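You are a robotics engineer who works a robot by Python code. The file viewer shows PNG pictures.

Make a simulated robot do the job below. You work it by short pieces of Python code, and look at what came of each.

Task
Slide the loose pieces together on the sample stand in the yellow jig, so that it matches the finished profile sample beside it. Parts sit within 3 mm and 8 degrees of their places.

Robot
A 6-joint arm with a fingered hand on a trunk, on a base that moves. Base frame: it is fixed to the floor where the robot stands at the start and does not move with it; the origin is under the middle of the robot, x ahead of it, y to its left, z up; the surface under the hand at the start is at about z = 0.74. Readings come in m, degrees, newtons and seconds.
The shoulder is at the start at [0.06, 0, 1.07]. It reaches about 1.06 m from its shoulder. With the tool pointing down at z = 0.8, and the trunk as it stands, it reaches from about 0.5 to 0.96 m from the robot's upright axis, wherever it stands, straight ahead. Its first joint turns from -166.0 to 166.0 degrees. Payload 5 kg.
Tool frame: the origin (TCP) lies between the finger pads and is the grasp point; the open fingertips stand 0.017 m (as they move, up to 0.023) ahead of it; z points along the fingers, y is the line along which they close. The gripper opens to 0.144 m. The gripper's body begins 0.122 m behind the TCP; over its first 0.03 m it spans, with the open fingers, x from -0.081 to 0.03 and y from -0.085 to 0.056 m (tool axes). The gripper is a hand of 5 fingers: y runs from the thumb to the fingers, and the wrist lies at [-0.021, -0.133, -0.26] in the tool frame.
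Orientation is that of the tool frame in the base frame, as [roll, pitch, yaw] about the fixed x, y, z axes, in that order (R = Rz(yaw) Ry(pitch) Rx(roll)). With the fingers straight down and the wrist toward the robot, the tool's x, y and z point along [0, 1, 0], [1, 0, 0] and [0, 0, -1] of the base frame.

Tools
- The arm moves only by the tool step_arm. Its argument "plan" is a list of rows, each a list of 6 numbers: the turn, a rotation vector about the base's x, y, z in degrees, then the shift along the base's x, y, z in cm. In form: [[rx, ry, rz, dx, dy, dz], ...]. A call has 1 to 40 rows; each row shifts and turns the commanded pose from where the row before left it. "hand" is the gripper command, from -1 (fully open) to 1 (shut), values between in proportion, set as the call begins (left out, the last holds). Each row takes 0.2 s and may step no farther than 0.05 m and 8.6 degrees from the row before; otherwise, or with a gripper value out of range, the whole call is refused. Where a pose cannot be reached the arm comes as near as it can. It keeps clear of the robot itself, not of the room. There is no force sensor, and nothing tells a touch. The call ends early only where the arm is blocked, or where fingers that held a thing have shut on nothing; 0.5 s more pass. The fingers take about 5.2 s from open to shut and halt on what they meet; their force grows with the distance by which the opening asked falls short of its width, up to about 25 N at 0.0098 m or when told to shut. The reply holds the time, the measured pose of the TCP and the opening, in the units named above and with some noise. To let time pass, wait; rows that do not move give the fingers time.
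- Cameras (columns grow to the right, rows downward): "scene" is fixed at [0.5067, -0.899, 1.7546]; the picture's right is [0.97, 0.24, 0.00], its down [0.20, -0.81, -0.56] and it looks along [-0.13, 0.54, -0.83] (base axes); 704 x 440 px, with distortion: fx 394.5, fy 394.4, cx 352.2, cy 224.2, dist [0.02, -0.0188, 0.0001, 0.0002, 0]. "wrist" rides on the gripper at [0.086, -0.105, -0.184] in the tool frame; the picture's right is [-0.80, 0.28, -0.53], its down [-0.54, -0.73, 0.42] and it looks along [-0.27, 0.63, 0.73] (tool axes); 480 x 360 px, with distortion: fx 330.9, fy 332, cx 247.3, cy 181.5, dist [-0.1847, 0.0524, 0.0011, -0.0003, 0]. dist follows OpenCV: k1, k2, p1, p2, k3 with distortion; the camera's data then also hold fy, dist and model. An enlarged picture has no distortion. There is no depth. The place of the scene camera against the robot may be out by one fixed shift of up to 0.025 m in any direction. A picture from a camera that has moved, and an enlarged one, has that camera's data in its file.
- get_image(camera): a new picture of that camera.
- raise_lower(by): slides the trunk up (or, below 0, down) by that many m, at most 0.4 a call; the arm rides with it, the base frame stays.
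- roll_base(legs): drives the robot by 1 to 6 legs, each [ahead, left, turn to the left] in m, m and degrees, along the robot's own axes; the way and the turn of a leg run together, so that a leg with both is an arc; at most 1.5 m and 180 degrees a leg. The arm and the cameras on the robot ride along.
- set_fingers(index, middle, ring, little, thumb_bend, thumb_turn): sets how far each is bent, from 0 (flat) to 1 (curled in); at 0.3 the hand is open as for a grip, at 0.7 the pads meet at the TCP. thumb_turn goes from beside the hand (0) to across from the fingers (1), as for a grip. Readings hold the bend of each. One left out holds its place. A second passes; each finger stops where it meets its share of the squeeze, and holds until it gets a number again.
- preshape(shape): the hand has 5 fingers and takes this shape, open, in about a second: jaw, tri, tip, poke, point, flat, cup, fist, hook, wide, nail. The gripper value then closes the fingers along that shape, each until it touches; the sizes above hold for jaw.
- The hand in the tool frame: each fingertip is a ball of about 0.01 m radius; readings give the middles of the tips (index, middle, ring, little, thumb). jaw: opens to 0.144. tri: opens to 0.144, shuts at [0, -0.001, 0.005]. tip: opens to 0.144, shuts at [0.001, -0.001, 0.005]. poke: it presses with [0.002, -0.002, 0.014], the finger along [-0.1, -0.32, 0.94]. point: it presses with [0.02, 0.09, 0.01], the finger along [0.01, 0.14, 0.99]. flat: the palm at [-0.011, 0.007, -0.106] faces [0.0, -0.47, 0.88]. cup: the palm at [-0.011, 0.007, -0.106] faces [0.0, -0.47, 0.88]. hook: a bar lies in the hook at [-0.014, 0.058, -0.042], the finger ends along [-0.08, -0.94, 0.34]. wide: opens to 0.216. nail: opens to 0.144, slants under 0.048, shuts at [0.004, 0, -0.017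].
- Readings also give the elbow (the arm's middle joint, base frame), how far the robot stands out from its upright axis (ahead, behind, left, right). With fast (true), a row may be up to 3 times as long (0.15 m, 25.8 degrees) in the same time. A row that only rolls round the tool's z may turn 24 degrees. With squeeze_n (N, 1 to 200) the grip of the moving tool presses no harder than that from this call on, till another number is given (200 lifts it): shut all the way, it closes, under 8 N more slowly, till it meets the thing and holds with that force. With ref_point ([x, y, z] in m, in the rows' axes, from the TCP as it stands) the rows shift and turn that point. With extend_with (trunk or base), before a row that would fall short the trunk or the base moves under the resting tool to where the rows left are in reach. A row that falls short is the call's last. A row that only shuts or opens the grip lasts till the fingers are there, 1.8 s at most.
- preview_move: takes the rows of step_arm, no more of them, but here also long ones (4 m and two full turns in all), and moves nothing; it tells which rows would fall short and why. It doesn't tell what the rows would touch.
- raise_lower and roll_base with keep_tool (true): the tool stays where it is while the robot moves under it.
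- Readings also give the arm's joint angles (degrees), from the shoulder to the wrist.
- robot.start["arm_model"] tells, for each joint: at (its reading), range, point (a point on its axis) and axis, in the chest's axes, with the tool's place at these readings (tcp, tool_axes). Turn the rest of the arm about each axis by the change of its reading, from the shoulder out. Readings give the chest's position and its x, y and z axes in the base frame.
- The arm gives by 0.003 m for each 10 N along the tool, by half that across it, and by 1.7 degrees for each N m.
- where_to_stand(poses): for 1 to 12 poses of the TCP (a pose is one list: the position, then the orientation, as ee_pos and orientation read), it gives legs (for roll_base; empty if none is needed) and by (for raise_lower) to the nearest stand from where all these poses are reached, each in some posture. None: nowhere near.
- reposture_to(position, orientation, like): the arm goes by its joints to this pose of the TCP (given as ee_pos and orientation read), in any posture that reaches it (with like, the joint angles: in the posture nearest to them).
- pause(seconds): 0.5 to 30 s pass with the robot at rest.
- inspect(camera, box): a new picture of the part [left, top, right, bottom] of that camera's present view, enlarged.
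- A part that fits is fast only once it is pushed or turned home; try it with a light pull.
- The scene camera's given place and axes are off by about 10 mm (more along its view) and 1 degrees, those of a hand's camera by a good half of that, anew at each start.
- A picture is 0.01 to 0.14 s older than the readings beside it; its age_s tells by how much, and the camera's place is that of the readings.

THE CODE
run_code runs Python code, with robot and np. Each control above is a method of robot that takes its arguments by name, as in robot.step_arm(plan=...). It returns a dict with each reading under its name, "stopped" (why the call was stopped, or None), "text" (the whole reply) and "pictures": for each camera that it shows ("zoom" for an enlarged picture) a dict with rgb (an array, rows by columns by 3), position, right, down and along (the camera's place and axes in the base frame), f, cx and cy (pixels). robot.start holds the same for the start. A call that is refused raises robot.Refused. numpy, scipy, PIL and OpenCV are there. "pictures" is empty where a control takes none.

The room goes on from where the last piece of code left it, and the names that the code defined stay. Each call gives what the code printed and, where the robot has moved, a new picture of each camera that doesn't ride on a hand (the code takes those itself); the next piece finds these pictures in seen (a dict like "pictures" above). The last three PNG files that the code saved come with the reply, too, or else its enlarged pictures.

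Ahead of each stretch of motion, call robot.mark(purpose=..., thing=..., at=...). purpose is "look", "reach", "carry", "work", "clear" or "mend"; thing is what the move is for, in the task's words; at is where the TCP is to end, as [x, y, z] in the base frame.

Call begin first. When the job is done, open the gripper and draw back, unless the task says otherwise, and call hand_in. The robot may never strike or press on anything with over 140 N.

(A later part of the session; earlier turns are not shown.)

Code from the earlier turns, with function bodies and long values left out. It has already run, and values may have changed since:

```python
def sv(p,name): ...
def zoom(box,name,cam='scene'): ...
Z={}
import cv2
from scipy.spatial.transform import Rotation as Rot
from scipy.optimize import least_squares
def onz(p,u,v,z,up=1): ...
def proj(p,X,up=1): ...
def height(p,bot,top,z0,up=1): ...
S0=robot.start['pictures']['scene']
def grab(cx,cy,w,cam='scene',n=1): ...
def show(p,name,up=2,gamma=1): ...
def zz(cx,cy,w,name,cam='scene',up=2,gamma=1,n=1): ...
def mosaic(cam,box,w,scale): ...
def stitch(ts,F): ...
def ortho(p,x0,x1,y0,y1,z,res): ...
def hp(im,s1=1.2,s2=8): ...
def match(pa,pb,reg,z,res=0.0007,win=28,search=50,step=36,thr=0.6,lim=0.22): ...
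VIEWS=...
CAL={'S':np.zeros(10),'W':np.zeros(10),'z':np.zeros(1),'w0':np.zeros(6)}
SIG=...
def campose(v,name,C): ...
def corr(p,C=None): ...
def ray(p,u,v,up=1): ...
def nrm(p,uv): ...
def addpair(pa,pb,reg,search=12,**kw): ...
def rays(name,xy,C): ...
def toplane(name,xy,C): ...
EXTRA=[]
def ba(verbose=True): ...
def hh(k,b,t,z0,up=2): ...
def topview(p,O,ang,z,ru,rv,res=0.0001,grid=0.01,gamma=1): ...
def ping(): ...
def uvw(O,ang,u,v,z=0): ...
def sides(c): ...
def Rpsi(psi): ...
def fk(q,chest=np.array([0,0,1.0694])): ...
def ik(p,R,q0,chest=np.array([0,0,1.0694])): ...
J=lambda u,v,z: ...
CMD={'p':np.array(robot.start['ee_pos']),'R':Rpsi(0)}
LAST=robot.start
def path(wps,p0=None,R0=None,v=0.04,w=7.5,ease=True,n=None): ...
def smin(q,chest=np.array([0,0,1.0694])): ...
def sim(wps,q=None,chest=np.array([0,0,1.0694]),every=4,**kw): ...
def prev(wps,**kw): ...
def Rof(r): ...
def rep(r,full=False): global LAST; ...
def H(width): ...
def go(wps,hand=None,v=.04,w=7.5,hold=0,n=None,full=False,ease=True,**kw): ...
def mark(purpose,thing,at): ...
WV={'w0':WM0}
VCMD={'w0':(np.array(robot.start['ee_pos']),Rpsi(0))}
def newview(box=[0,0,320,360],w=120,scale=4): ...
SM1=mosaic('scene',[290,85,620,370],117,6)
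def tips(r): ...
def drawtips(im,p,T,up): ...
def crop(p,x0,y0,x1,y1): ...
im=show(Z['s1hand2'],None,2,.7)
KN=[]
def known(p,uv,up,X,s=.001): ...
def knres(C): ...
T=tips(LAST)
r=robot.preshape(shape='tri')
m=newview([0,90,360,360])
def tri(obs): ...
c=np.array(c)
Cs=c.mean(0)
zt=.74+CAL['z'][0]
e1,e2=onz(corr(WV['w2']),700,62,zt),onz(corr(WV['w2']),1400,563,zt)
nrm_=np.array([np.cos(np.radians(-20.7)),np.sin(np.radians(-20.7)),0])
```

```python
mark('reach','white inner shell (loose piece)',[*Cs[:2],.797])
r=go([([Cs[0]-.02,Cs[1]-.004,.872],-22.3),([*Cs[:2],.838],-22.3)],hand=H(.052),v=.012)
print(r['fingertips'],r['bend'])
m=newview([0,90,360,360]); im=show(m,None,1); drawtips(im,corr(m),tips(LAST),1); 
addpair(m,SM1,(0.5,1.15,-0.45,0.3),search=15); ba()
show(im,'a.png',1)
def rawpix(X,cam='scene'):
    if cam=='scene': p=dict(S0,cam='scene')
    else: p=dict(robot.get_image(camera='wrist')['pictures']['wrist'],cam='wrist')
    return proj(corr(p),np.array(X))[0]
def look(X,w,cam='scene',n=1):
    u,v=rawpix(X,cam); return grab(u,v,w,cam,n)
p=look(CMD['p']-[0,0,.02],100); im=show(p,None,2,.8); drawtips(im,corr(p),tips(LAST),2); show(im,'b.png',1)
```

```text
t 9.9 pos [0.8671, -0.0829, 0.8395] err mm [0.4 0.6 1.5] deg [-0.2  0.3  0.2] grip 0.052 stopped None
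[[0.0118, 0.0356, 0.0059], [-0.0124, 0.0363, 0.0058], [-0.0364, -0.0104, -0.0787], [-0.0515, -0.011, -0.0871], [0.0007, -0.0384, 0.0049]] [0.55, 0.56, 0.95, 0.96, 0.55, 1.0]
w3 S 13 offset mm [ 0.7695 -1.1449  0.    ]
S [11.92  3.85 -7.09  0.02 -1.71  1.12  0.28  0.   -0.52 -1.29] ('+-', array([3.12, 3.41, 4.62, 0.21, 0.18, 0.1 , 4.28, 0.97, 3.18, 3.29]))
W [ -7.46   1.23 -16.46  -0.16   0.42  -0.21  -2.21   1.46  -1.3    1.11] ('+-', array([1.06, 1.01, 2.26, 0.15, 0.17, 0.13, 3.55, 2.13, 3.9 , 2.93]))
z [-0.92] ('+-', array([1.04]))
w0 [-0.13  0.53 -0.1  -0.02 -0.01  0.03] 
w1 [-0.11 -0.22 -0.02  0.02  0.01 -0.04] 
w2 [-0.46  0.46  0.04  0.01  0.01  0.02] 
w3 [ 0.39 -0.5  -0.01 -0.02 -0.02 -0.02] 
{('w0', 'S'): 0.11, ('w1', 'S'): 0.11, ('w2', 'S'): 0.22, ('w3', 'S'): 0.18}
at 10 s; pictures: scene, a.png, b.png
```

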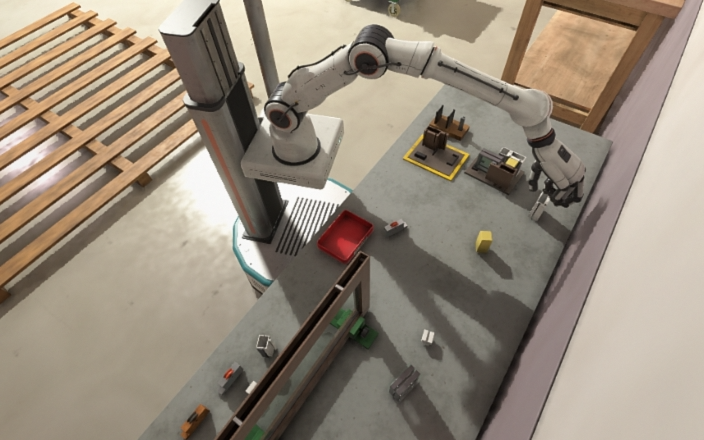

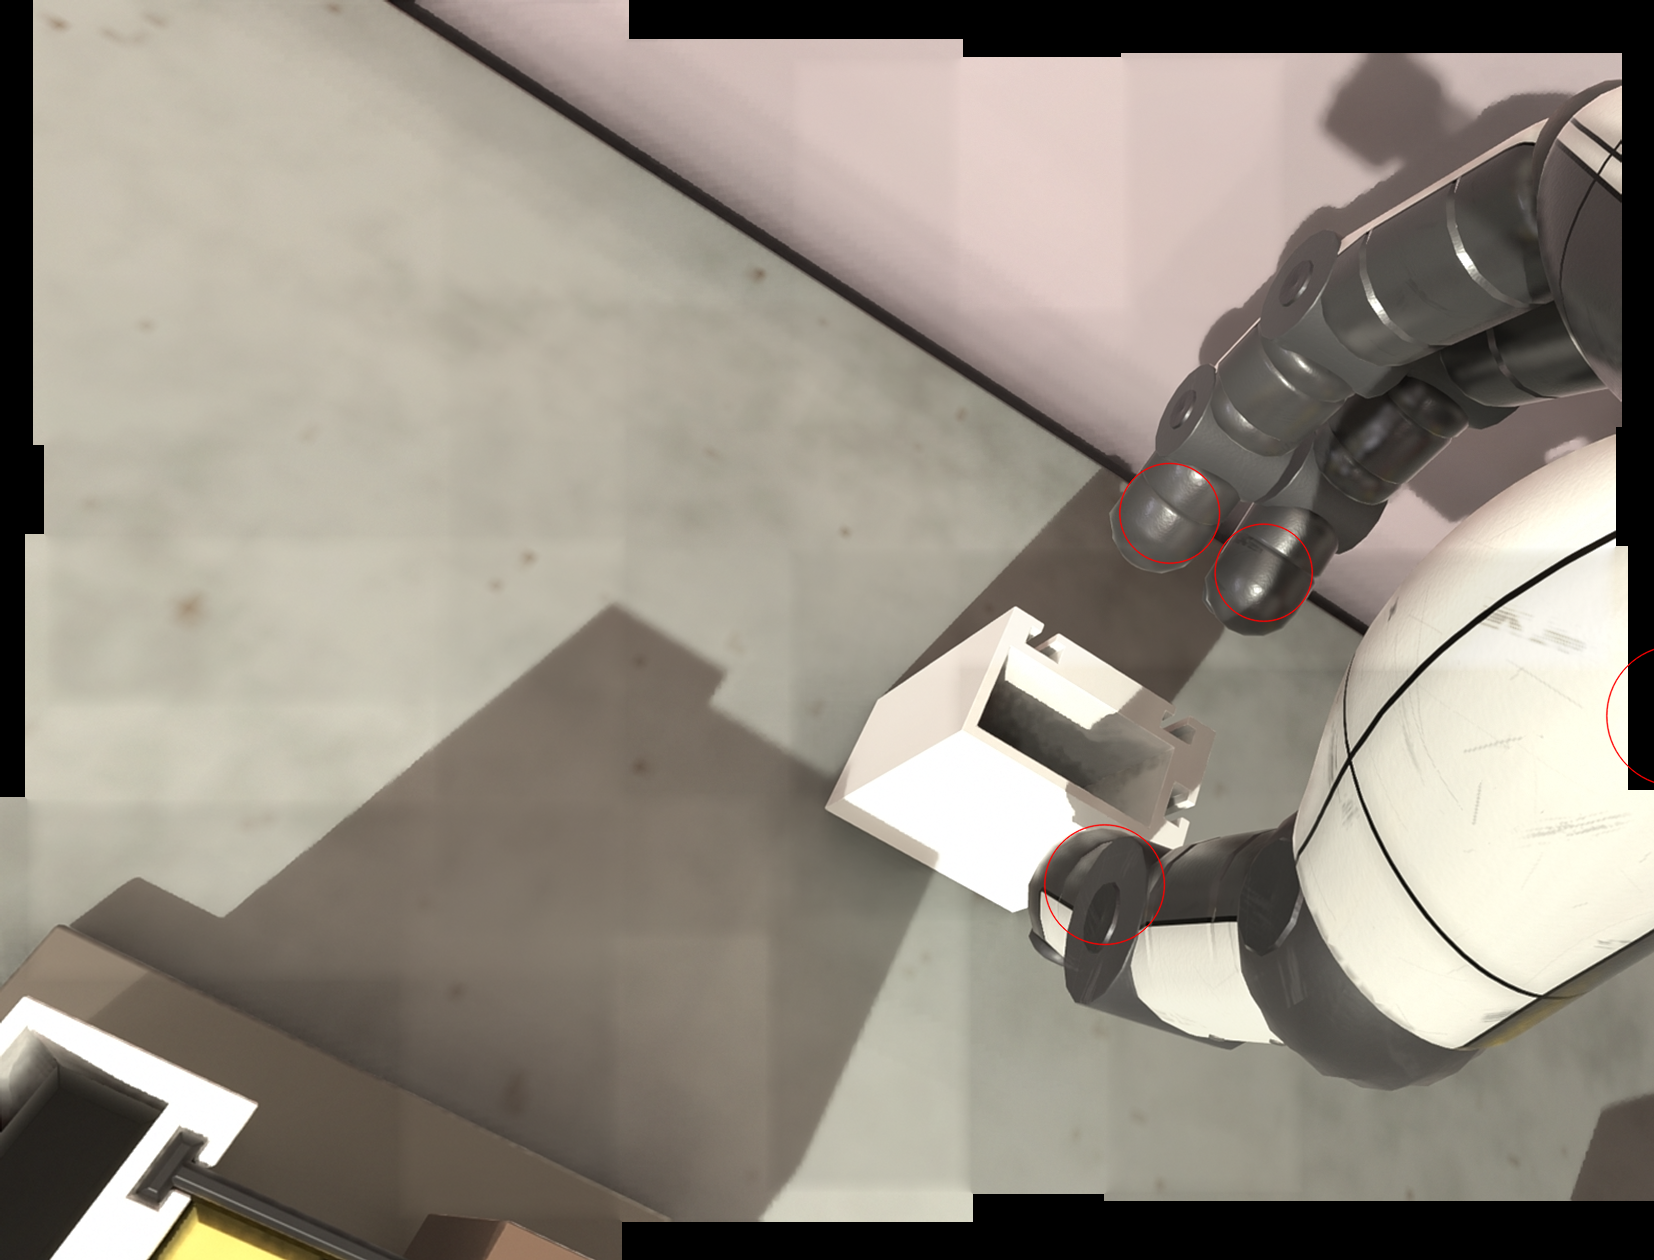

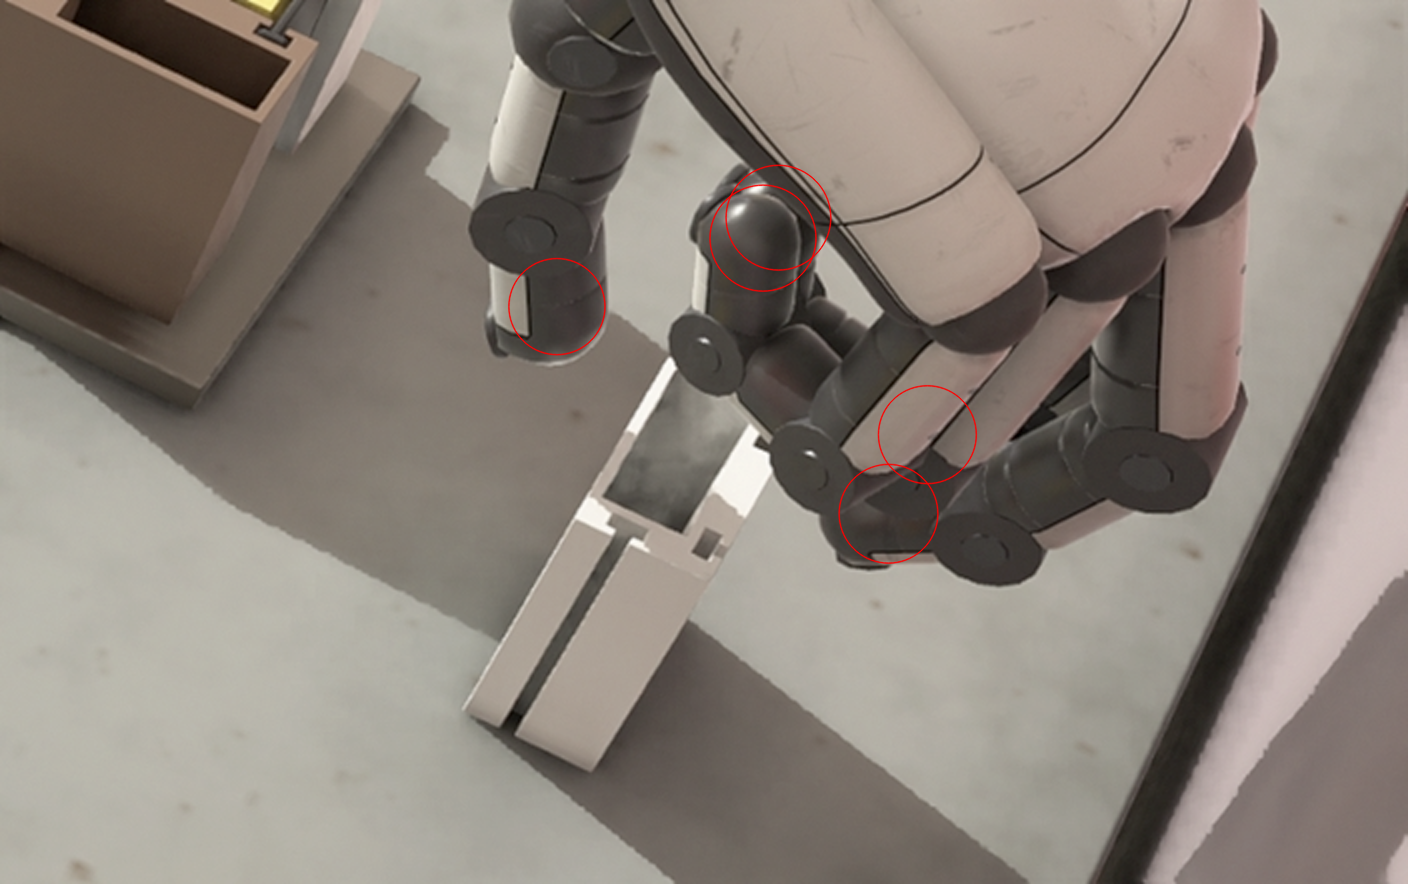

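```python
T=tips(LAST); m=WV['w3']
known(m,(1161,521),1,T[0],.0007);known(m,(1255,584),1,T[1],.0007);known(m,(1094,890),1,T[4]);known(p,(549,310),2,T[4]);known(p,(873,513),2,T[1])
ba()
def orthoR(p):
    U,_,Vt=np.linalg.svd(np.c_[p['right'],p['down'],p['along']]); return U@Vt
WV['w0']['read']=robot.start
L=[(Rof(m['read']).T@(m['position']-m['read']['ee_pos']),Rof(m['read']).T@orthoR(m)) for m in WV.values()]
print([l[0] for l in L])
TC=np.mean([l[0] for l in L],0); RC=Rot.from_matrix([l[1] for l in L]).mean().as_matrix()
def toolpose(name):
    v=VIEWS[name]; R=Rot.from_rotvec(CAL[name][3:]).as_matrix()@orthoR(v)@RC.T
    return v['position']+CAL[name][:3]-R@TC,R
for n in WV:
    a,R=toolpose(n); print(n,(a-VCMD[n][0])*1e3,np.degrees(Rot.from_matrix(R@VCMD[n][1].T).as_rotvec()))
c=[tri([(corr(Z['shell']),a,2),(corr(WV['w2']),b,1)])[0] for a,b in zip([(737,122),(944,217),(799,471),(587,373)],[(755,304),(803,237),(956,347),(914,416)])]
Cs=np.mean(c,0); print(Cs)
a,R=toolpose('w3'); tgt=CMD['p']+(Cs-[0,0,.003]-a)+R[:,1]*.001; print(tgt)
r=go([(tgt,None)],hand=H(.040),v=.008)
r=go([(tgt,None)],hand=1,squeeze_n=12,n=1); print(r['fingertips'],r['bend'])
p=look(CMD['p']-[0,0,.02],100); im=show(p,None,2,.8); drawtips(im,corr(p),tips(LAST),2); show(im,'b.png',1)
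zz(235,220,200,'a.png','wrist')
```

```text
S [11.04  2.72 -7.09 -0.11 -1.65  1.13 -0.53  0.1  -0.68  0.14] ('+-', array([2.82, 3.04, 4.59, 0.19, 0.16, 0.09, 4.26, 0.95, 2.96, 3.1 ]))
W [ -6.94   0.68 -16.    -0.16   0.43  -0.19  -3.02   1.08  -1.3    1.86] ('+-', array([0.98, 0.95, 1.94, 0.14, 0.17, 0.12, 3.37, 1.89, 3.7 , 2.81]))
z [-0.39] ('+-', array([0.69]))
w0 [-0.25  0.53  0.02 -0.04  0.02  0.01] 
w1 [-0.34 -0.27 -0.34  0.02 -0.03 -0.04] 
w2 [-0.33  0.41  0.    0.02  0.01  0.03] 
w3 [ 0.63 -0.47  0.25 -0.02 -0.01  0.01] 
{('w0', 'S'): 0.11, ('w1', 'S'): 0.11, ('w2', 'S'): 0.21, ('w3', 'S'): 0.17}
[array([ 0.0863, -0.1049, -0.1849]), array([ 0.0867, -0.1044, -0.1855]), array([ 0.0846, -0.1056, -0.1845]), array([ 0.086 , -0.1063, -0.1842])]
w0 [0.0117 0.9583 0.1081] [ 0.0257  0.1124 -0.046 ]
w1 [-0.358   2.3977  2.5219] [-0.039   0.1252  0.0017]
w2 [-0.4369  2.5928  2.1393] [-0.1084  0.1813 -0.051 ]
w3 [-0.0403  0.6626  1.0757] [-0.1796  0.3417  0.1909]
[ 0.8675 -0.0838  0.8098]
[ 0.8685 -0.0848  0.8057]
t 11.6 pos [0.868, -0.0821, 0.8059] err mm [-0.5  2.7  0.2] deg [-0.24  0.21  0.2 ] grip 0.0397 stopped None
t 13.1 pos [0.868, -0.0823, 0.8056] err mm [-0.5  2.5 -0.1] deg [-0.24  0.21  0.2 ] grip 0.0245 stopped None
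[[0.0124, 0.022, 0.0055], [-0.0119, 0.0216, 0.0053], [-0.0346, -0.0108, -0.0872], [-0.0508, -0.0099, -0.0949], [-0.0002, -0.0225, 0.0037]] [0.63, 0.63, 0.99, 1.0, 0.63, 1.0]
at 13 s; pictures: scene, b.png, a.png
```

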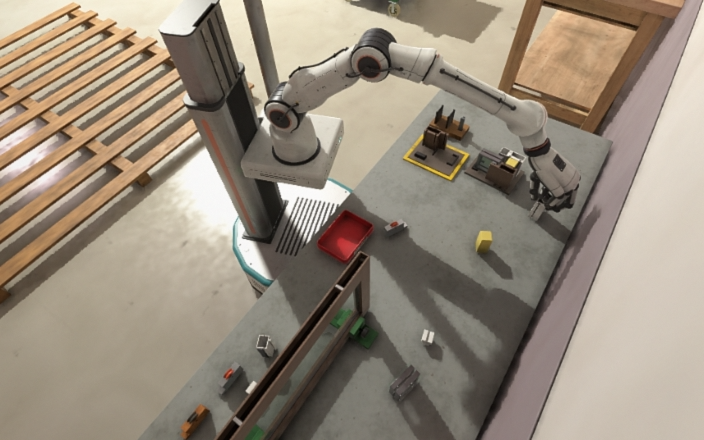

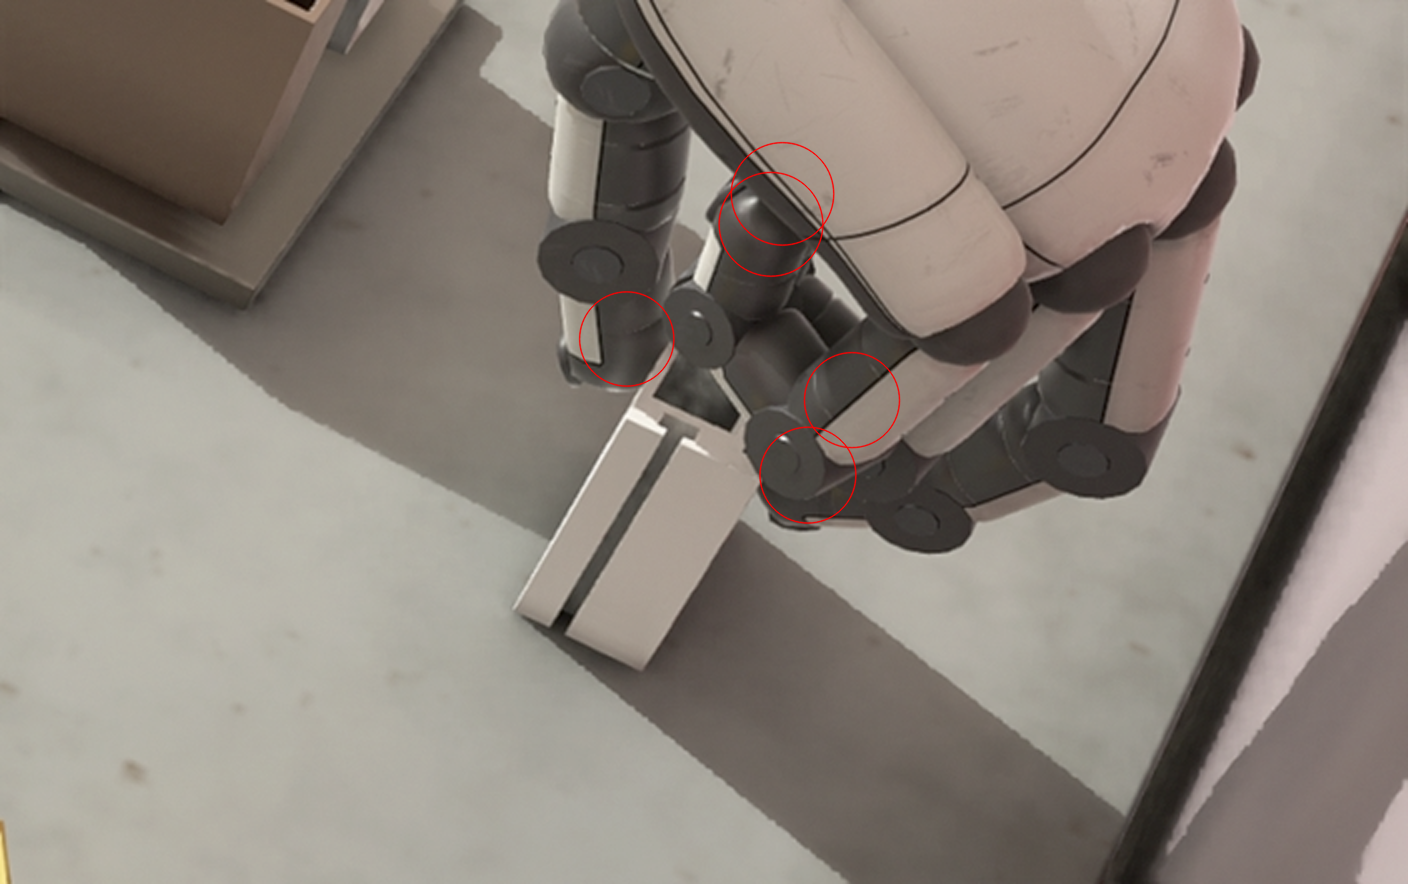

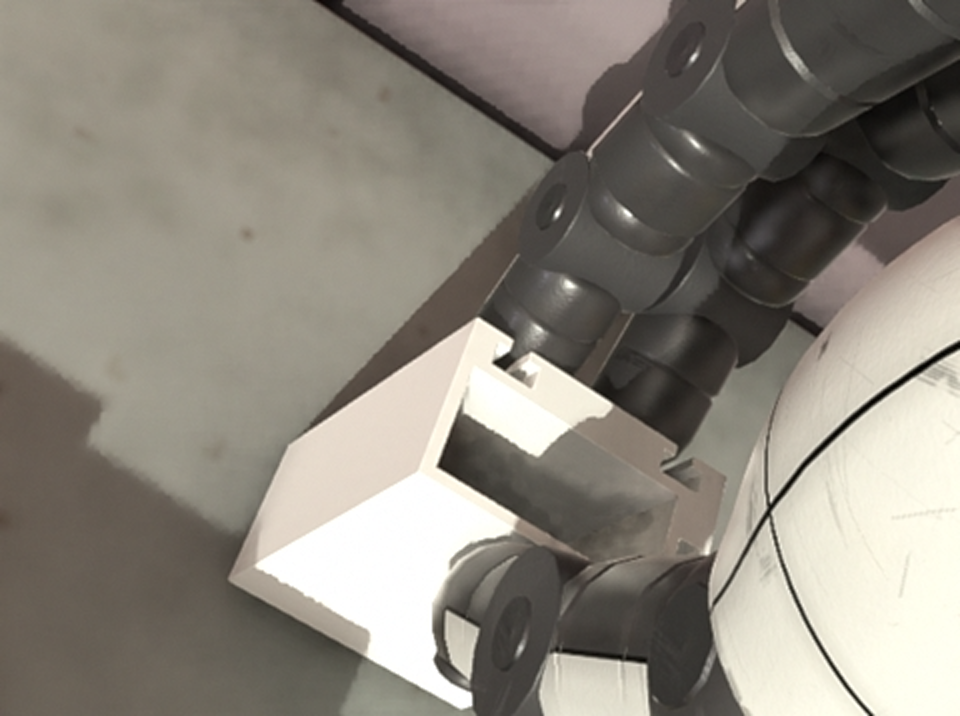

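```python
ping(); zt=.74+CAL['z'][0]
ps=corr(Z['samp']); pw=corr(Z['w1samp'])
# sample corner in wrist zoom, matched in scene by projection
im=show(ps,None,2,.8); show(im,'c.png',1)
zs=zt+.078
c=np.array([onz(pw,*q,zs,3) for q in[(908,395),(1185,566),(453,886),(563,182)]]); print(c)
d=c[2]-c[0]; AS=np.degrees(np.arctan2(d[1],d[0])); OS=c[0]; print(AS,np.linalg.norm(d))
show(np.hstack([topview(q,OS,AS,zs,(-.005,.085),(-.068,.032),gamma=.7,grid=.005) for q in(corr(WV['w2']),ps)]),'a.png',1)
```

```text
[[ 0.7891  0.0119  0.8176]
 [ 0.7773 -0.0143  0.8176]
 [ 0.7417  0.0331  0.8176]
 [ 0.8032  0.0432  0.8176]]
155.81054441978458 0.05190937995714449
at 13 s; pictures: c.png, a.png
```

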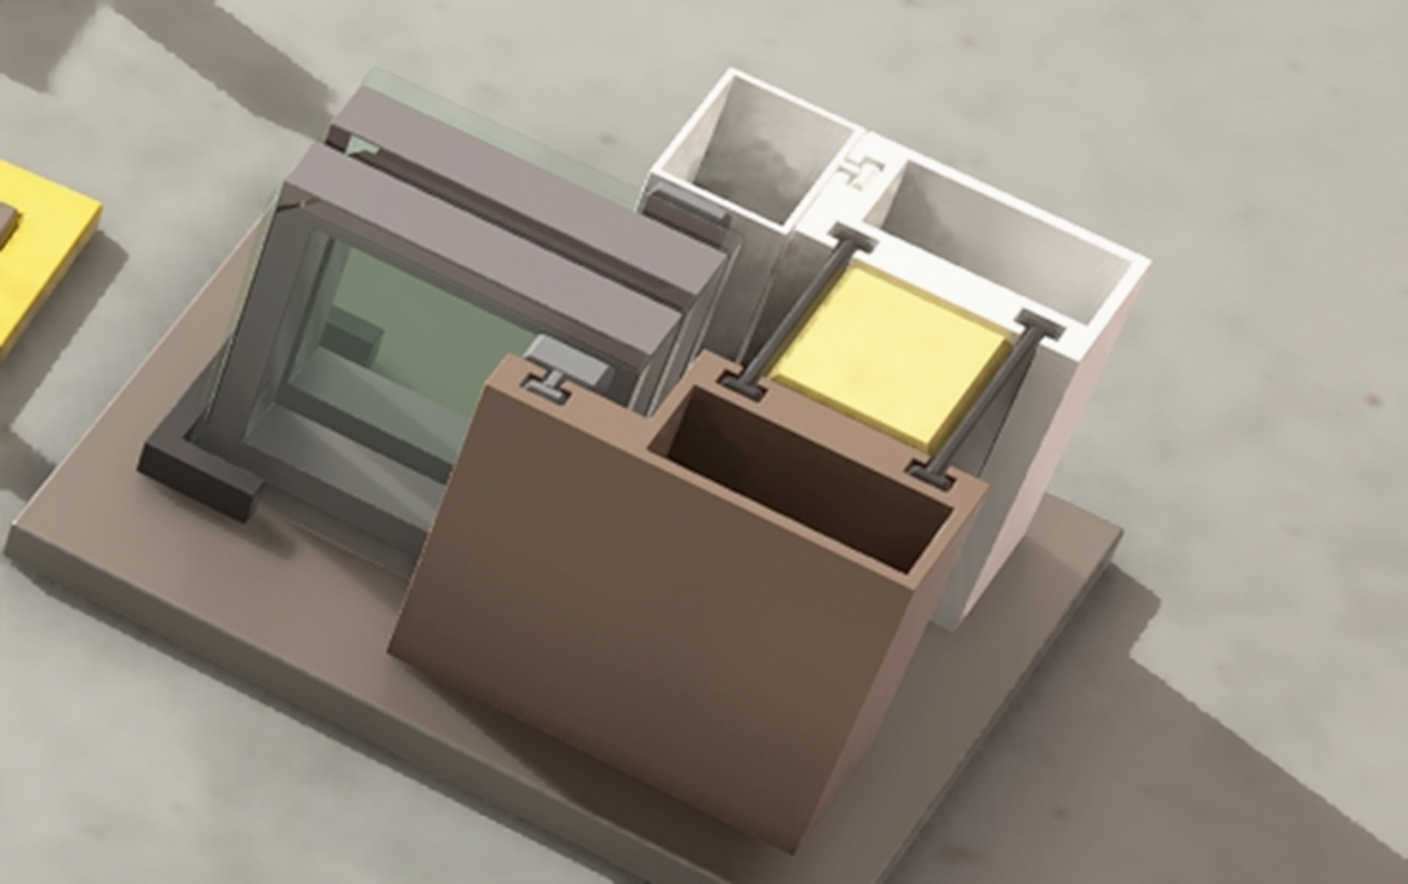

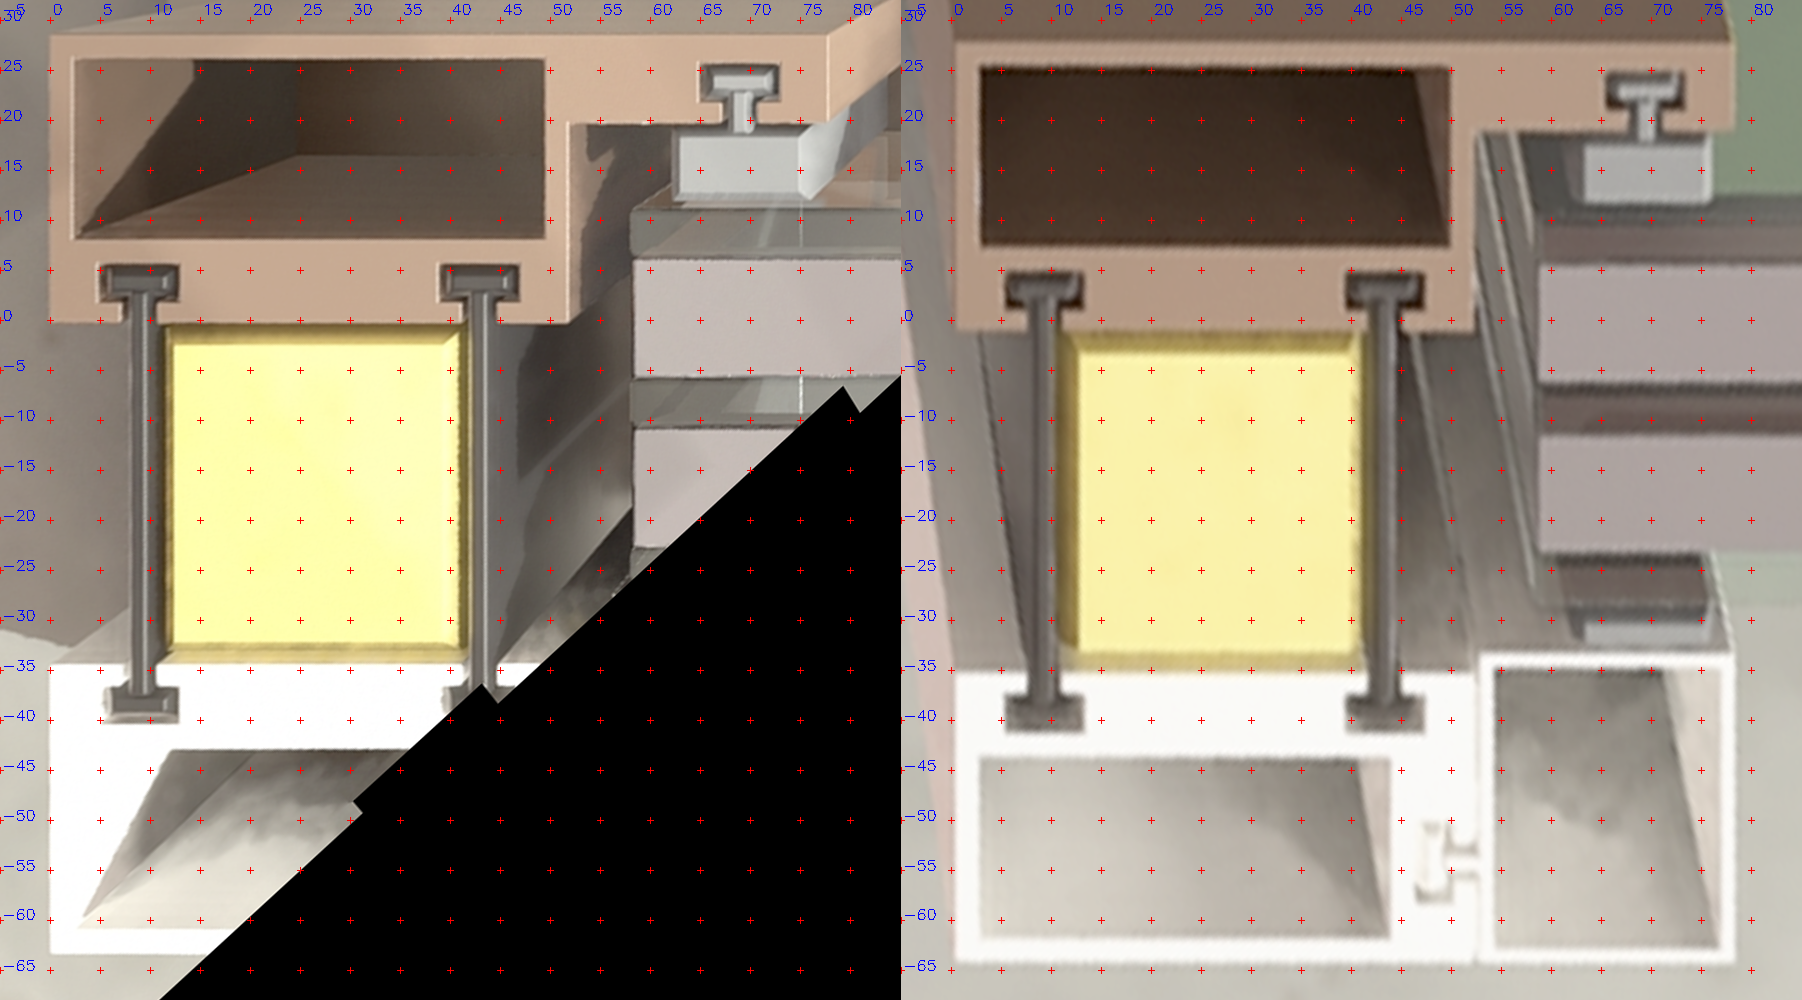

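```python
from scipy.ndimage import map_coordinates
HH=70.2
class Part:
    def __init__(s): s.E=[]; s.ins=[]
    def prism(s,outer,holes=(),z0=0,z1=HH):
        res=.05; o=np.array(outer,float); lo=o.min(0)-1; sh=((o.max(0)+1-lo)/res).astype(int); m=np.zeros(sh[::-1],np.uint8)
        cv2.fillPoly(m,[((o-lo)/res).round().astype(np.int32)],1)
        for h in holes: cv2.fillPoly(m,[((np.array(h)-lo)/res).round().astype(np.int32)],0)
        m=cv2.erode(m,np.ones((3,3),np.uint8))
        def ins(P):
            ij=((P[...,:2]-lo)/res).round().astype(int); return (m[ij[...,1].clip(0,sh[1]-1),ij[...,0].clip(0,sh[0]-1)]>0)&(P[...,2]>z0+.03)&(P[...,2]<z1-.03)
        s.ins.append(ins)
        for poly in[outer,*holes]:
            for a,b in zip(poly,list(poly[1:])+[poly[0]]):
                s.E+=[((*a,z0),(*b,z0)),((*a,z1),(*b,z1)),((*a,z0),(*a,z1))]
        return s
    def cbox(s,u0,u1,v0,v1,z0=0,z1=HH,i=0,c=0,bottom=True):
        f=rect(u0,u1,v0,v1); g=rect(u0+i,u1-i,v0+i,v1-i); cb=c if bottom else 0; gb=g if bottom else f
        for k in range(4):
            l=(k+1)%4; s.E+=[((*gb[k],z0),(*gb[l],z0)),((*g[k],z1),(*g[l],z1)),((*f[k],z0+cb),(*f[k],z1-c))]
            if c: s.E.append(((*f[k],z1-c),(*g[k],z1)))
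            if cb: s.E.append(((*f[k],z0+c),(*g[k],z0))); s.E.append(((*f[k],z0+c),(*f[l],z0+c)))
        def ins(P):
            z=P[...,2]; e=.03+(i*np.maximum(np.maximum(z-(z1-c),(z0+cb)-z),0)/c if c else 0)
            return (z>z0+.03)&(z<z1-.03)&(P[...,0]>u0+e)&(P[...,0]<u1-e)&(P[...,1]>v0+e)&(P[...,1]<v1-e)
        s.ins.append(ins); return s
    def inside(s,P): return np.any([f(P) for f in s.ins],0)
    def samples(s,step=.8):
        P=[];D=[]
        for a,b in s.E:
            a,b=np.array(a,float),np.array(b,float); L=np.linalg.norm(b-a)
            if L<.9: continue
            n=max(1,int((L-.8)/(step if L<15 else 1.6*step))); t=.4+(np.arange(n)+.5)/n*(L-.8)
            P+=list(a+np.outer(t,(b-a)/L)); D+=[(b-a)/L]*n
        return np.array(P),np.array(D)
def rect(u0,u1,v0,v1): return [(u0,v0),(u1,v0),(u1,v1),(u0,v1)]
def tslot(c,t,n):
    c,t,n=map(np.array,(c,t,n)); return [tuple(c+t*a+n*b) for a,b in[(-1.8,0),(-1.8,2.2),(-3.95,2.2),(-3.95,5.9),(3.95,5.9),(3.95,2.2),(1.8,2.2),(1.8,0)]]
PT={}
PT['brown']=Part().prism([(0,0),*tslot((8.9,0),(1,0),(0,1)),*tslot((42.8,0),(1,0),(0,1)),(51.7,0),(51.7,19.9),*tslot((68.8,19.9),(1,0),(0,1)),(77.6,19.9),(77.6,28.8),(0,28.8)],[rect(2.4,49.3,8.4,26.4)])
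PT['white']=Part().prism([(0,-34.1),*tslot((8.9,-34.1),(1,0),(0,-1)),*tslot((42.8,-34.1),(1,0),(0,-1)),(51.7,-34.1),*tslot((51.7,-53.1),(0,-1),(-1,0)),(51.7,-62.9),(0,-62.9)],[rect(2.4,43.4,-60.5,-42.5)])
PT['stand']=Part().cbox(2.9,42.9,-60,-43,0,15,2.4,6,False).cbox(52.8,57.3,-22.6,7,0,7).prism([(112,12.4),(129,12.4),(129,-28.4),(112,-28.4),(112,-32.8),(133.5,-32.8),(133.5,16.8),(112,16.8)],[],0,7)
POSE={}
def Rz(a): return Rot.from_euler('z',a,degrees=True).as_matrix()
def W_(pose,P): return np.asarray(P,float)*1e-3@pose[1].T+pose[0]
def L_(pose,X): return (np.asarray(X)-pose[0])@pose[1]*1e3
TS=np.r_[np.arange(.15,4,.15),np.arange(4,130,.8)]*1e-3
def visible(X,p,occ,caps=()):
    d=p['position']-X; d/=np.linalg.norm(d,axis=1)[:,None]; Q=X[:,None]+d[:,None]*TS[None,:,None]; ok=np.ones(len(X),bool)
    for part,pose in occ: ok&=~part.inside(L_(pose,Q)).any(1)
    for c,r in caps:
        w=c-X; t=(w*d).sum(1).clip(0); ok&=np.linalg.norm(w-d*t[:,None],axis=1)>r
    uv=proj(p,X); h,w=p['rgb'].shape[:2]
    return ok&(uv[:,0]>3)&(uv[:,0]<w-4)&(uv[:,1]>3)&(uv[:,1]<h-4)
def handcaps(r=None):
    r=r or LAST; F=np.array(r['fingertips']); out=[]
    def chain(pts,rad):
        for a,b in zip(pts,pts[1:]):
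            for t in np.linspace(0,1,6): out.append((Rof(r)@(np.array(a)*(1-t)+np.array(b)*t)+r['ee_pos'],rad))
    for i in range(4):
        if F[i,2]>-.04: chain([F[i],F[i]+[0,.02,-.017],F[i]+[0,.042,-.055],[F[i,0],.04,-.12]],.0135)
        else: chain([F[i],[F[i,0],-.018,-.07],[F[i,0],.005,-.048],[F[i,0],.04,-.11]],.015)
    chain([F[4],F[4]+[0,-.004,-.03]],.015); chain([F[4]+[0,-.004,-.03],[0,-.045,-.075]],.017); chain([[0,-.045,-.09],[0,-.035,-.14]],.027)
    chain([[-.05,-.02,-.15],[-.05,.03,-.13],[-.01,.03,-.13],[-.01,-.04,-.18],[-.02,-.13,-.26]],.035)
    return out
def edges(p,X,D,rng,thr=5,sg=.8):
    uv=proj(p,X); t=proj(p,X+D*1e-4)-uv; t/=np.linalg.norm(t,axis=1)[:,None]+1e-12; n=np.c_[-t[:,1],t[:,0]]
    if '_g' not in p: p['_g']=cv2.GaussianBlur(255*(p['rgb'].astype(np.float32)/255)**.85,(0,0),sg)
    s=np.arange(-rng-1,rng+1.01,.25); G=0
    for k in(-1.5,0,1.5):
        q=uv[:,None]+t[:,None]*k+n[:,None]*s[None,:,None]
        G=G+np.stack([map_coordinates(p['_g'][...,c],[q[...,1],q[...,0]],order=1,mode='nearest') for c in range(3)],-1)/3
    g=np.linalg.norm(G[:,4:]-G[:,:-4],axis=2); s=s[2:-2]
    pk=np.zeros_like(g); pk[:,1:-1]=g[:,1:-1]*((g[:,1:-1]>=g[:,2:])&(g[:,1:-1]>=g[:,:-2]))
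    j=(pk**.6*np.exp(-.5*(s/(rng*.8))**2)).argmax(1); mg=pk[np.arange(len(j)),j]
    return uv+n*s[j][:,None],n,mg>thr,mg
def fit(parts,pose,views,occ=(),caps=(),free=(1,1,1,1,1,1),rngs=(2.5,1.5,.9,.6,.5),prior=(5,5,5,5,5,5),sel=None,thr=5,quiet=False,ctr=None):
    parts=[PT[k] for k in parts.split()]; S=[q.samples() for q in parts]; P=np.vstack([a for a,b in S]); D=np.vstack([b for a,b in S])
    if sel is not None: k=sel(P,D); P,D=P[k],D[k]
    c=P.mean(0) if ctr is None else np.array(ctr,float); I=np.flatnonzero(free); x=np.zeros(len(I)); c0=W_(pose,c)
    def mk(x):
        y=np.zeros(6); y[I]=x; R=pose[1]@Rot.from_rotvec(np.radians(y[3:])).as_matrix(); return (c0+pose[1]@y[:3]*1e-3-R@c*1e-3,R)
    for rg in rngs:
        cur=mk(x); X=W_(cur,P); ob=[]
        for p in views:
            ok=visible(X,p,[(q,cur) for q in parts]+[(PT[k.rstrip('12')],POSE[k]) for k in occ],caps)
            if not ok.any(): continue
            sc=p['f']/((c0-p['position'])@p['along'])*1e-3
            e,n,good,mg=edges(p,X[ok],D[ok]@cur[1].T,max(rg*sc,1.5),thr); ob.append((p,P[ok][good],e[good],n[good],sc,np.minimum(mg[good]/15,1)**.5))
        f=lambda x:np.concatenate([((proj(p,W_(mk(x),Q))-e)*n).sum(1)/sc*w for p,Q,e,n,sc,w in ob]+[x/np.array(prior)[I]*.3])
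        s=least_squares(f,x,loss='cauchy',f_scale=rg/4,diff_step=None,x_scale=1.); x=s.x
    if not quiet:
        r=s.fun[:-len(I)]; sd=np.sqrt(np.diag(np.linalg.inv(s.jac.T@s.jac+1e-9*np.eye(len(I)))))*.3
        print('fit',x.round(2),'sd',sd.round(2),'n',[len(o[1]) for o in ob],'med',np.median(np.abs(r)).round(3))
    return mk(x)
def overlay(p,items,up=2,gamma=.8,caps=(),cols=((255,0,0),(0,120,255),(0,220,0),(255,0,255),(0,220,220),(255,128,0),(255,0,0),(0,120,255),(0,220,0),(255,0,255))):
    im=show(p,None,up,gamma).copy(); items=[(PT[k.rstrip('12')],POSE[k]) if isinstance(k,str) else (PT[k[0]],k[1]) for k in items]
    for (part,pose),col in zip(items,cols):
        X=W_(pose,part.samples()[0]); X=X[visible(X,p,items,caps)]
        if len(X):
            for u,v in proj(p,X,up): cv2.circle(im,(int(u*16),int(v*16)),16,col,-1,cv2.LINE_AA,4)
    return im
def rel(a,b,pt):
    return (L_(b,W_(a,pt))-pt).round(2),np.degrees(Rot.from_matrix(b[1].T@a[1]).as_rotvec()).round(2)
pj=corr(Z['jig']); ping()
z=zt+.0085
o=onz(pj,*proj(dict(Z['jig']),onz(dict(f=3481.6,cx=-404.0,cy=874.5,**{k:Z['jig'][k] for k in('position','right','down','along')}),420,355,z,2))[0],z)
POSE['brown']=fit('brown',(o,Rz(-20.7)),[pj],free=(1,1,0,0,0,1)); POSE['stand']=POSE['brown']; print(POSE['brown'][0])
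fit('brown',POSE['brown'],[pj],free=(1,1,0,1,1,1))
show(overlay(pj,['brown','stand']),'a.png',1)
pw=corr(grab(235,220,200,'wrist')); psn=corr(look(Cs-[0,0,.03],70))
R=Rz(-22.3-90); P0=(Cs-R@np.array([25.85,-48.5,HH])*1e-3,R)
POSE['white']=fit('white',P0,[pw,psn],caps=handcaps())
show(overlay(pw,['white'],caps=handcaps()),'b.png',1); show(overlay(psn,['white'],caps=handcaps()),'c.png',1)
```

```text
fit [-0.07 -0.93 -0.17] sd [0.03 0.03 0.08] n [1089] med 0.112
[0.4837 0.127  0.7481]
fit [-0.04  0.13  0.3  -0.02 -0.05] sd [0.03 0.05 0.09 0.06 0.09] n [1094] med 0.112
fit [-1.26 -0.57 -1.29 -0.29  0.09  0.63] sd [0.04 0.04 0.07 0.06 0.07 0.1 ] n [256, 369] med 0.135
at 13 s; pictures: a.png, b.png, c.png
```

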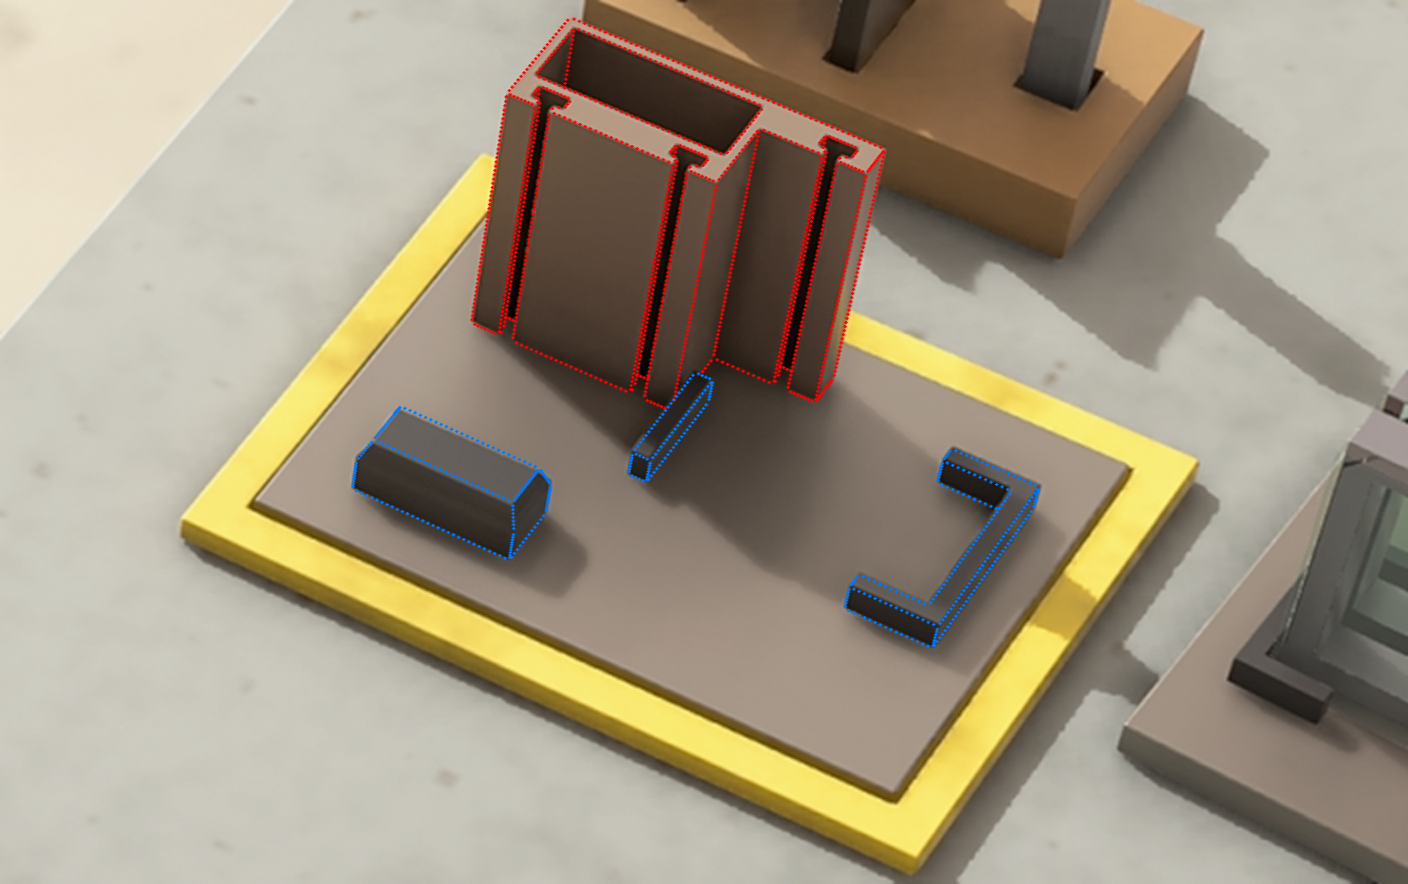

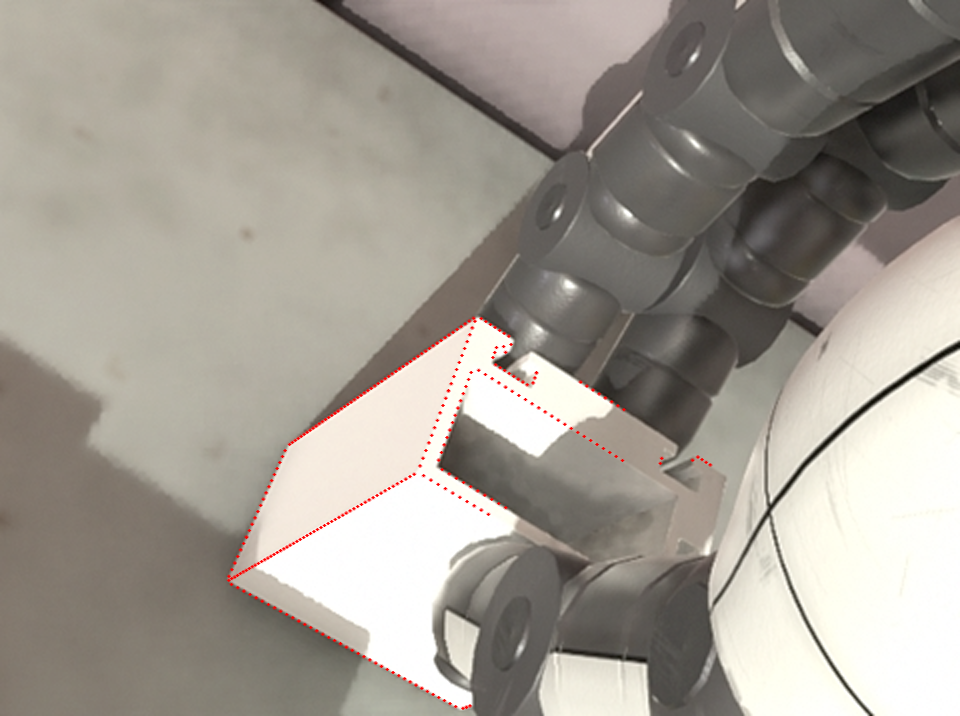

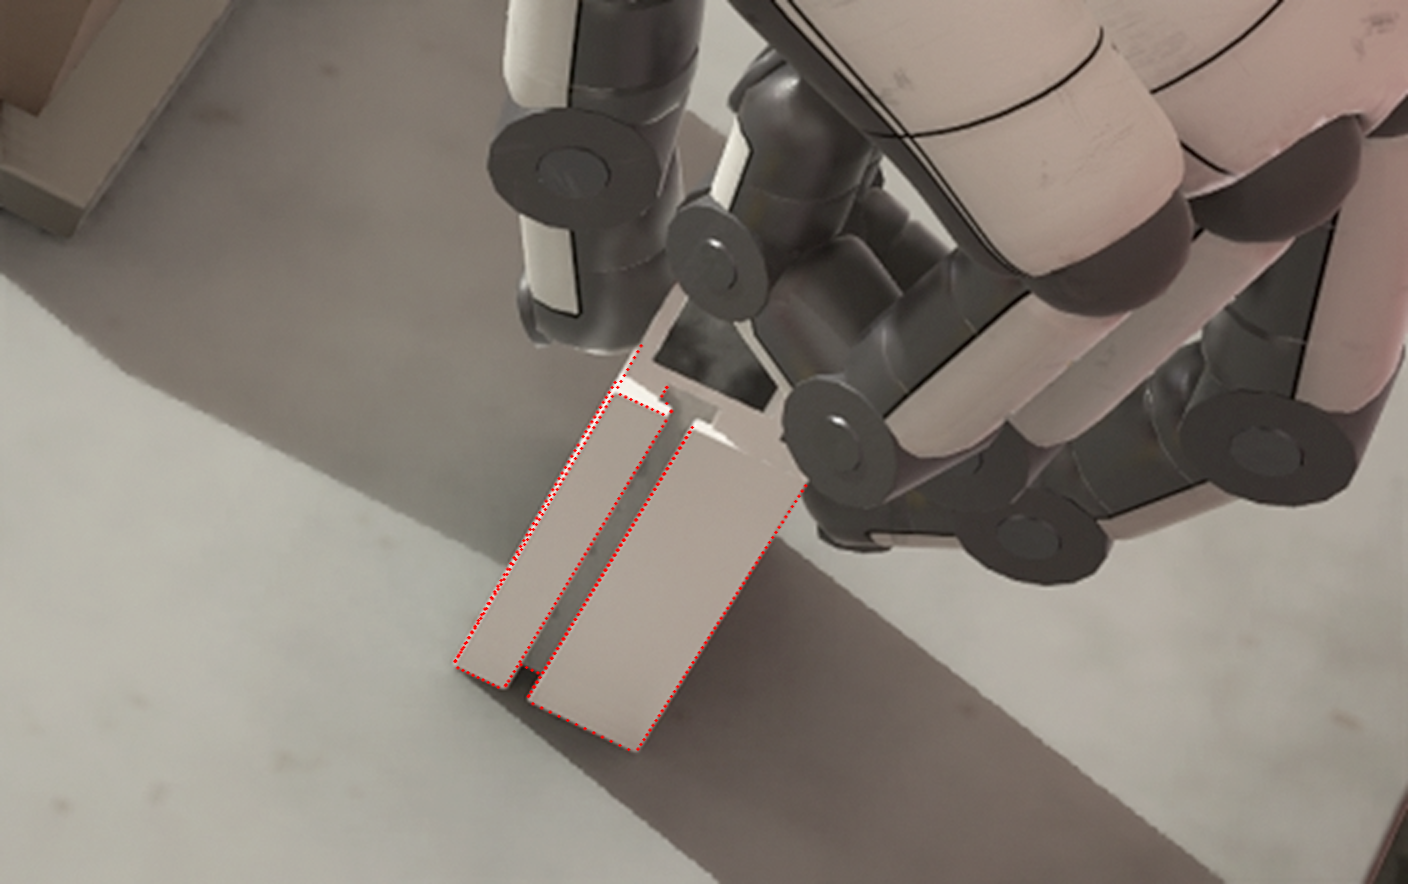

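```python
def inv(a): return (-a[1].T@a[0],a[1].T)
def mul(a,b): return (a[0]+a[1]@b[0],a[1]@b[1])
def cmd(): return (CMD['p'].copy(),CMD['R'].copy())
def jig(du=0,dv=0,dz=0): return (W_(POSE['brown'],[du,dv,dz]),POSE['brown'][1])
G=mul(inv(cmd()),POSE['white'])
def toolfor(T): return mul(T,inv(G))
t1=toolfor(jig(0,0,26)); t0=toolfor(jig(0,-12,55)); p0=CMD['p']
wps=[(p0+[-.003,0,.035],None),([.79,-.095,.872],-2),([.62,-.05,.875],45),t0,t1]
sim(wps,chest=np.array([0,0,.95]),every=3); print(t1[0])
mark('carry','white inner shell (loose piece)',toolfor(jig(0,0,6))[0])
r=go(wps,v=.03,w=6)
POSE['white']=mul(cmd(),G)
m=newview([0,90,360,360]); addpair(m,SM1,(0.3,0.9,-0.2,0.5),search=15); ba()
show(overlay(corr(m),['white','brown','stand'],1,caps=handcaps()),'a.png',1)
psn=corr(look(W_(jig(),[35,-30,50]),85)); show(overlay(psn,['white','brown','stand'],caps=handcaps()),'b.png',1)
```

```text
0 [ 0.868 -0.085  0.806] [  5.  46.   0.  64. -29.  42.  18.] 0.0 0.249
3 [ 0.845 -0.088  0.859] [  7.  39.   0.  68. -19.  42.   1.] 0.0 0.276
6 [ 0.759 -0.093  0.873] [ 13.  26.   0.  86.  11.  40. -43.] 0.0 0.273
9 [ 0.686 -0.075  0.875] [ 17.  19.   0.  96.  24.  50. -80.] 0.0 0.318
12 [ 0.607 -0.044  0.875] [  18.   13.    0.  105.   25.   63. -106.] 0.0 0.384
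15 [0.505 0.034 0.873] [  13.   -0.    0.  120.   25.   68. -118.] 0.0 0.428
18 [0.493 0.073 0.842] [   9.    2.    0.  123.   28.   65. -122.] 0.0 0.417
[0.4929 0.0735 0.8415]
time_s: 15.8
ee_pos: [0.6723, -0.0683, 0.8761]
orientation: [179.5, 0.4, 120.5]
grip_width: 0.0054
shape: tri
bend: [0.67, 0.68, 0.95, 0.96, 0.68, 1.0]
fingertips: [[0.0131, 0.014, 0.0066], [-0.0121, 0.013, 0.0062], [-0.0363, -0.0094, -0.0781], [-0.0519, -0.011, -0.0873], [-0.0002, -0.0138, 0.0036]]
joint angles: [17.0, 16.8, 0.0, 98.7, 26.1, 51.4, -85.3]
elbow: [0.1928, -0.0425, 1.2774]
joints allow a turn about the tool's z of: [30.0, -80.0]
trunk travel left (down, up): [-0.359, 0.231]
robot x, y, heading: [-0.0027, -0.0023, -0.2]
stands out: [0.745, 0.319, 0.319, 0.319]
chest position: [-0.0, -0.0005, 0.9493]
chest axes: [[1.0, 0.0, -0.001], [0.0, 1.0, -0.0001], [0.001, 0.0001, 1.0]]
stopped in row 12: the held thing left the tool; the commanded pose is now the measured one
t 15.8 pos [0.6723, -0.0683, 0.8761] err mm [ 179.4 -141.8   34.6] deg [ -0.04  -0.38 -38.  ] grip 0.0054 stopped stopped in row 12: the held thing left the tool; the commanded pose is now the measured one
w4 S 5 offset mm [1.5027 1.1602 0.    ]
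S [11.54  1.83 -7.29 -0.15 -1.69  1.1  -0.85  0.05 -1.01 -0.34] ('+-', array([2.7 , 2.79, 4.58, 0.18, 0.15, 0.09, 4.21, 0.95, 2.83, 3.03]))
W [ -6.68   0.66 -15.63  -0.14   0.42  -0.24  -2.69   0.55  -1.36   2.41] ('+-', array([0.95, 0.92, 1.79, 0.14, 0.17, 0.11, 3.34, 1.79, 3.55, 2.7 ]))
z [-0.4] ('+-', array([0.68]))
w0 [-0.42  0.42 -0.   -0.05  0.03 -0.01] 
w1 [-0.5  -0.23 -0.51  0.03 -0.02 -0.05] 
w2 [-0.53  0.42 -0.1   0.02  0.02  0.02] 
w3 [ 0.44 -0.39  0.08 -0.02  0.    0.  ] 
w4 [ 0.53  0.52  0.47  0.03 -0.04  0.04] 
{('w0', 'S'): 0.11, ('w1', 'S'): 0.11, ('w2', 'S'): 0.21, ('w3', 'S'): 0.17, ('w4', 'S'): 0.2}
at 16 s; pictures: scene, a.png, b.png
```

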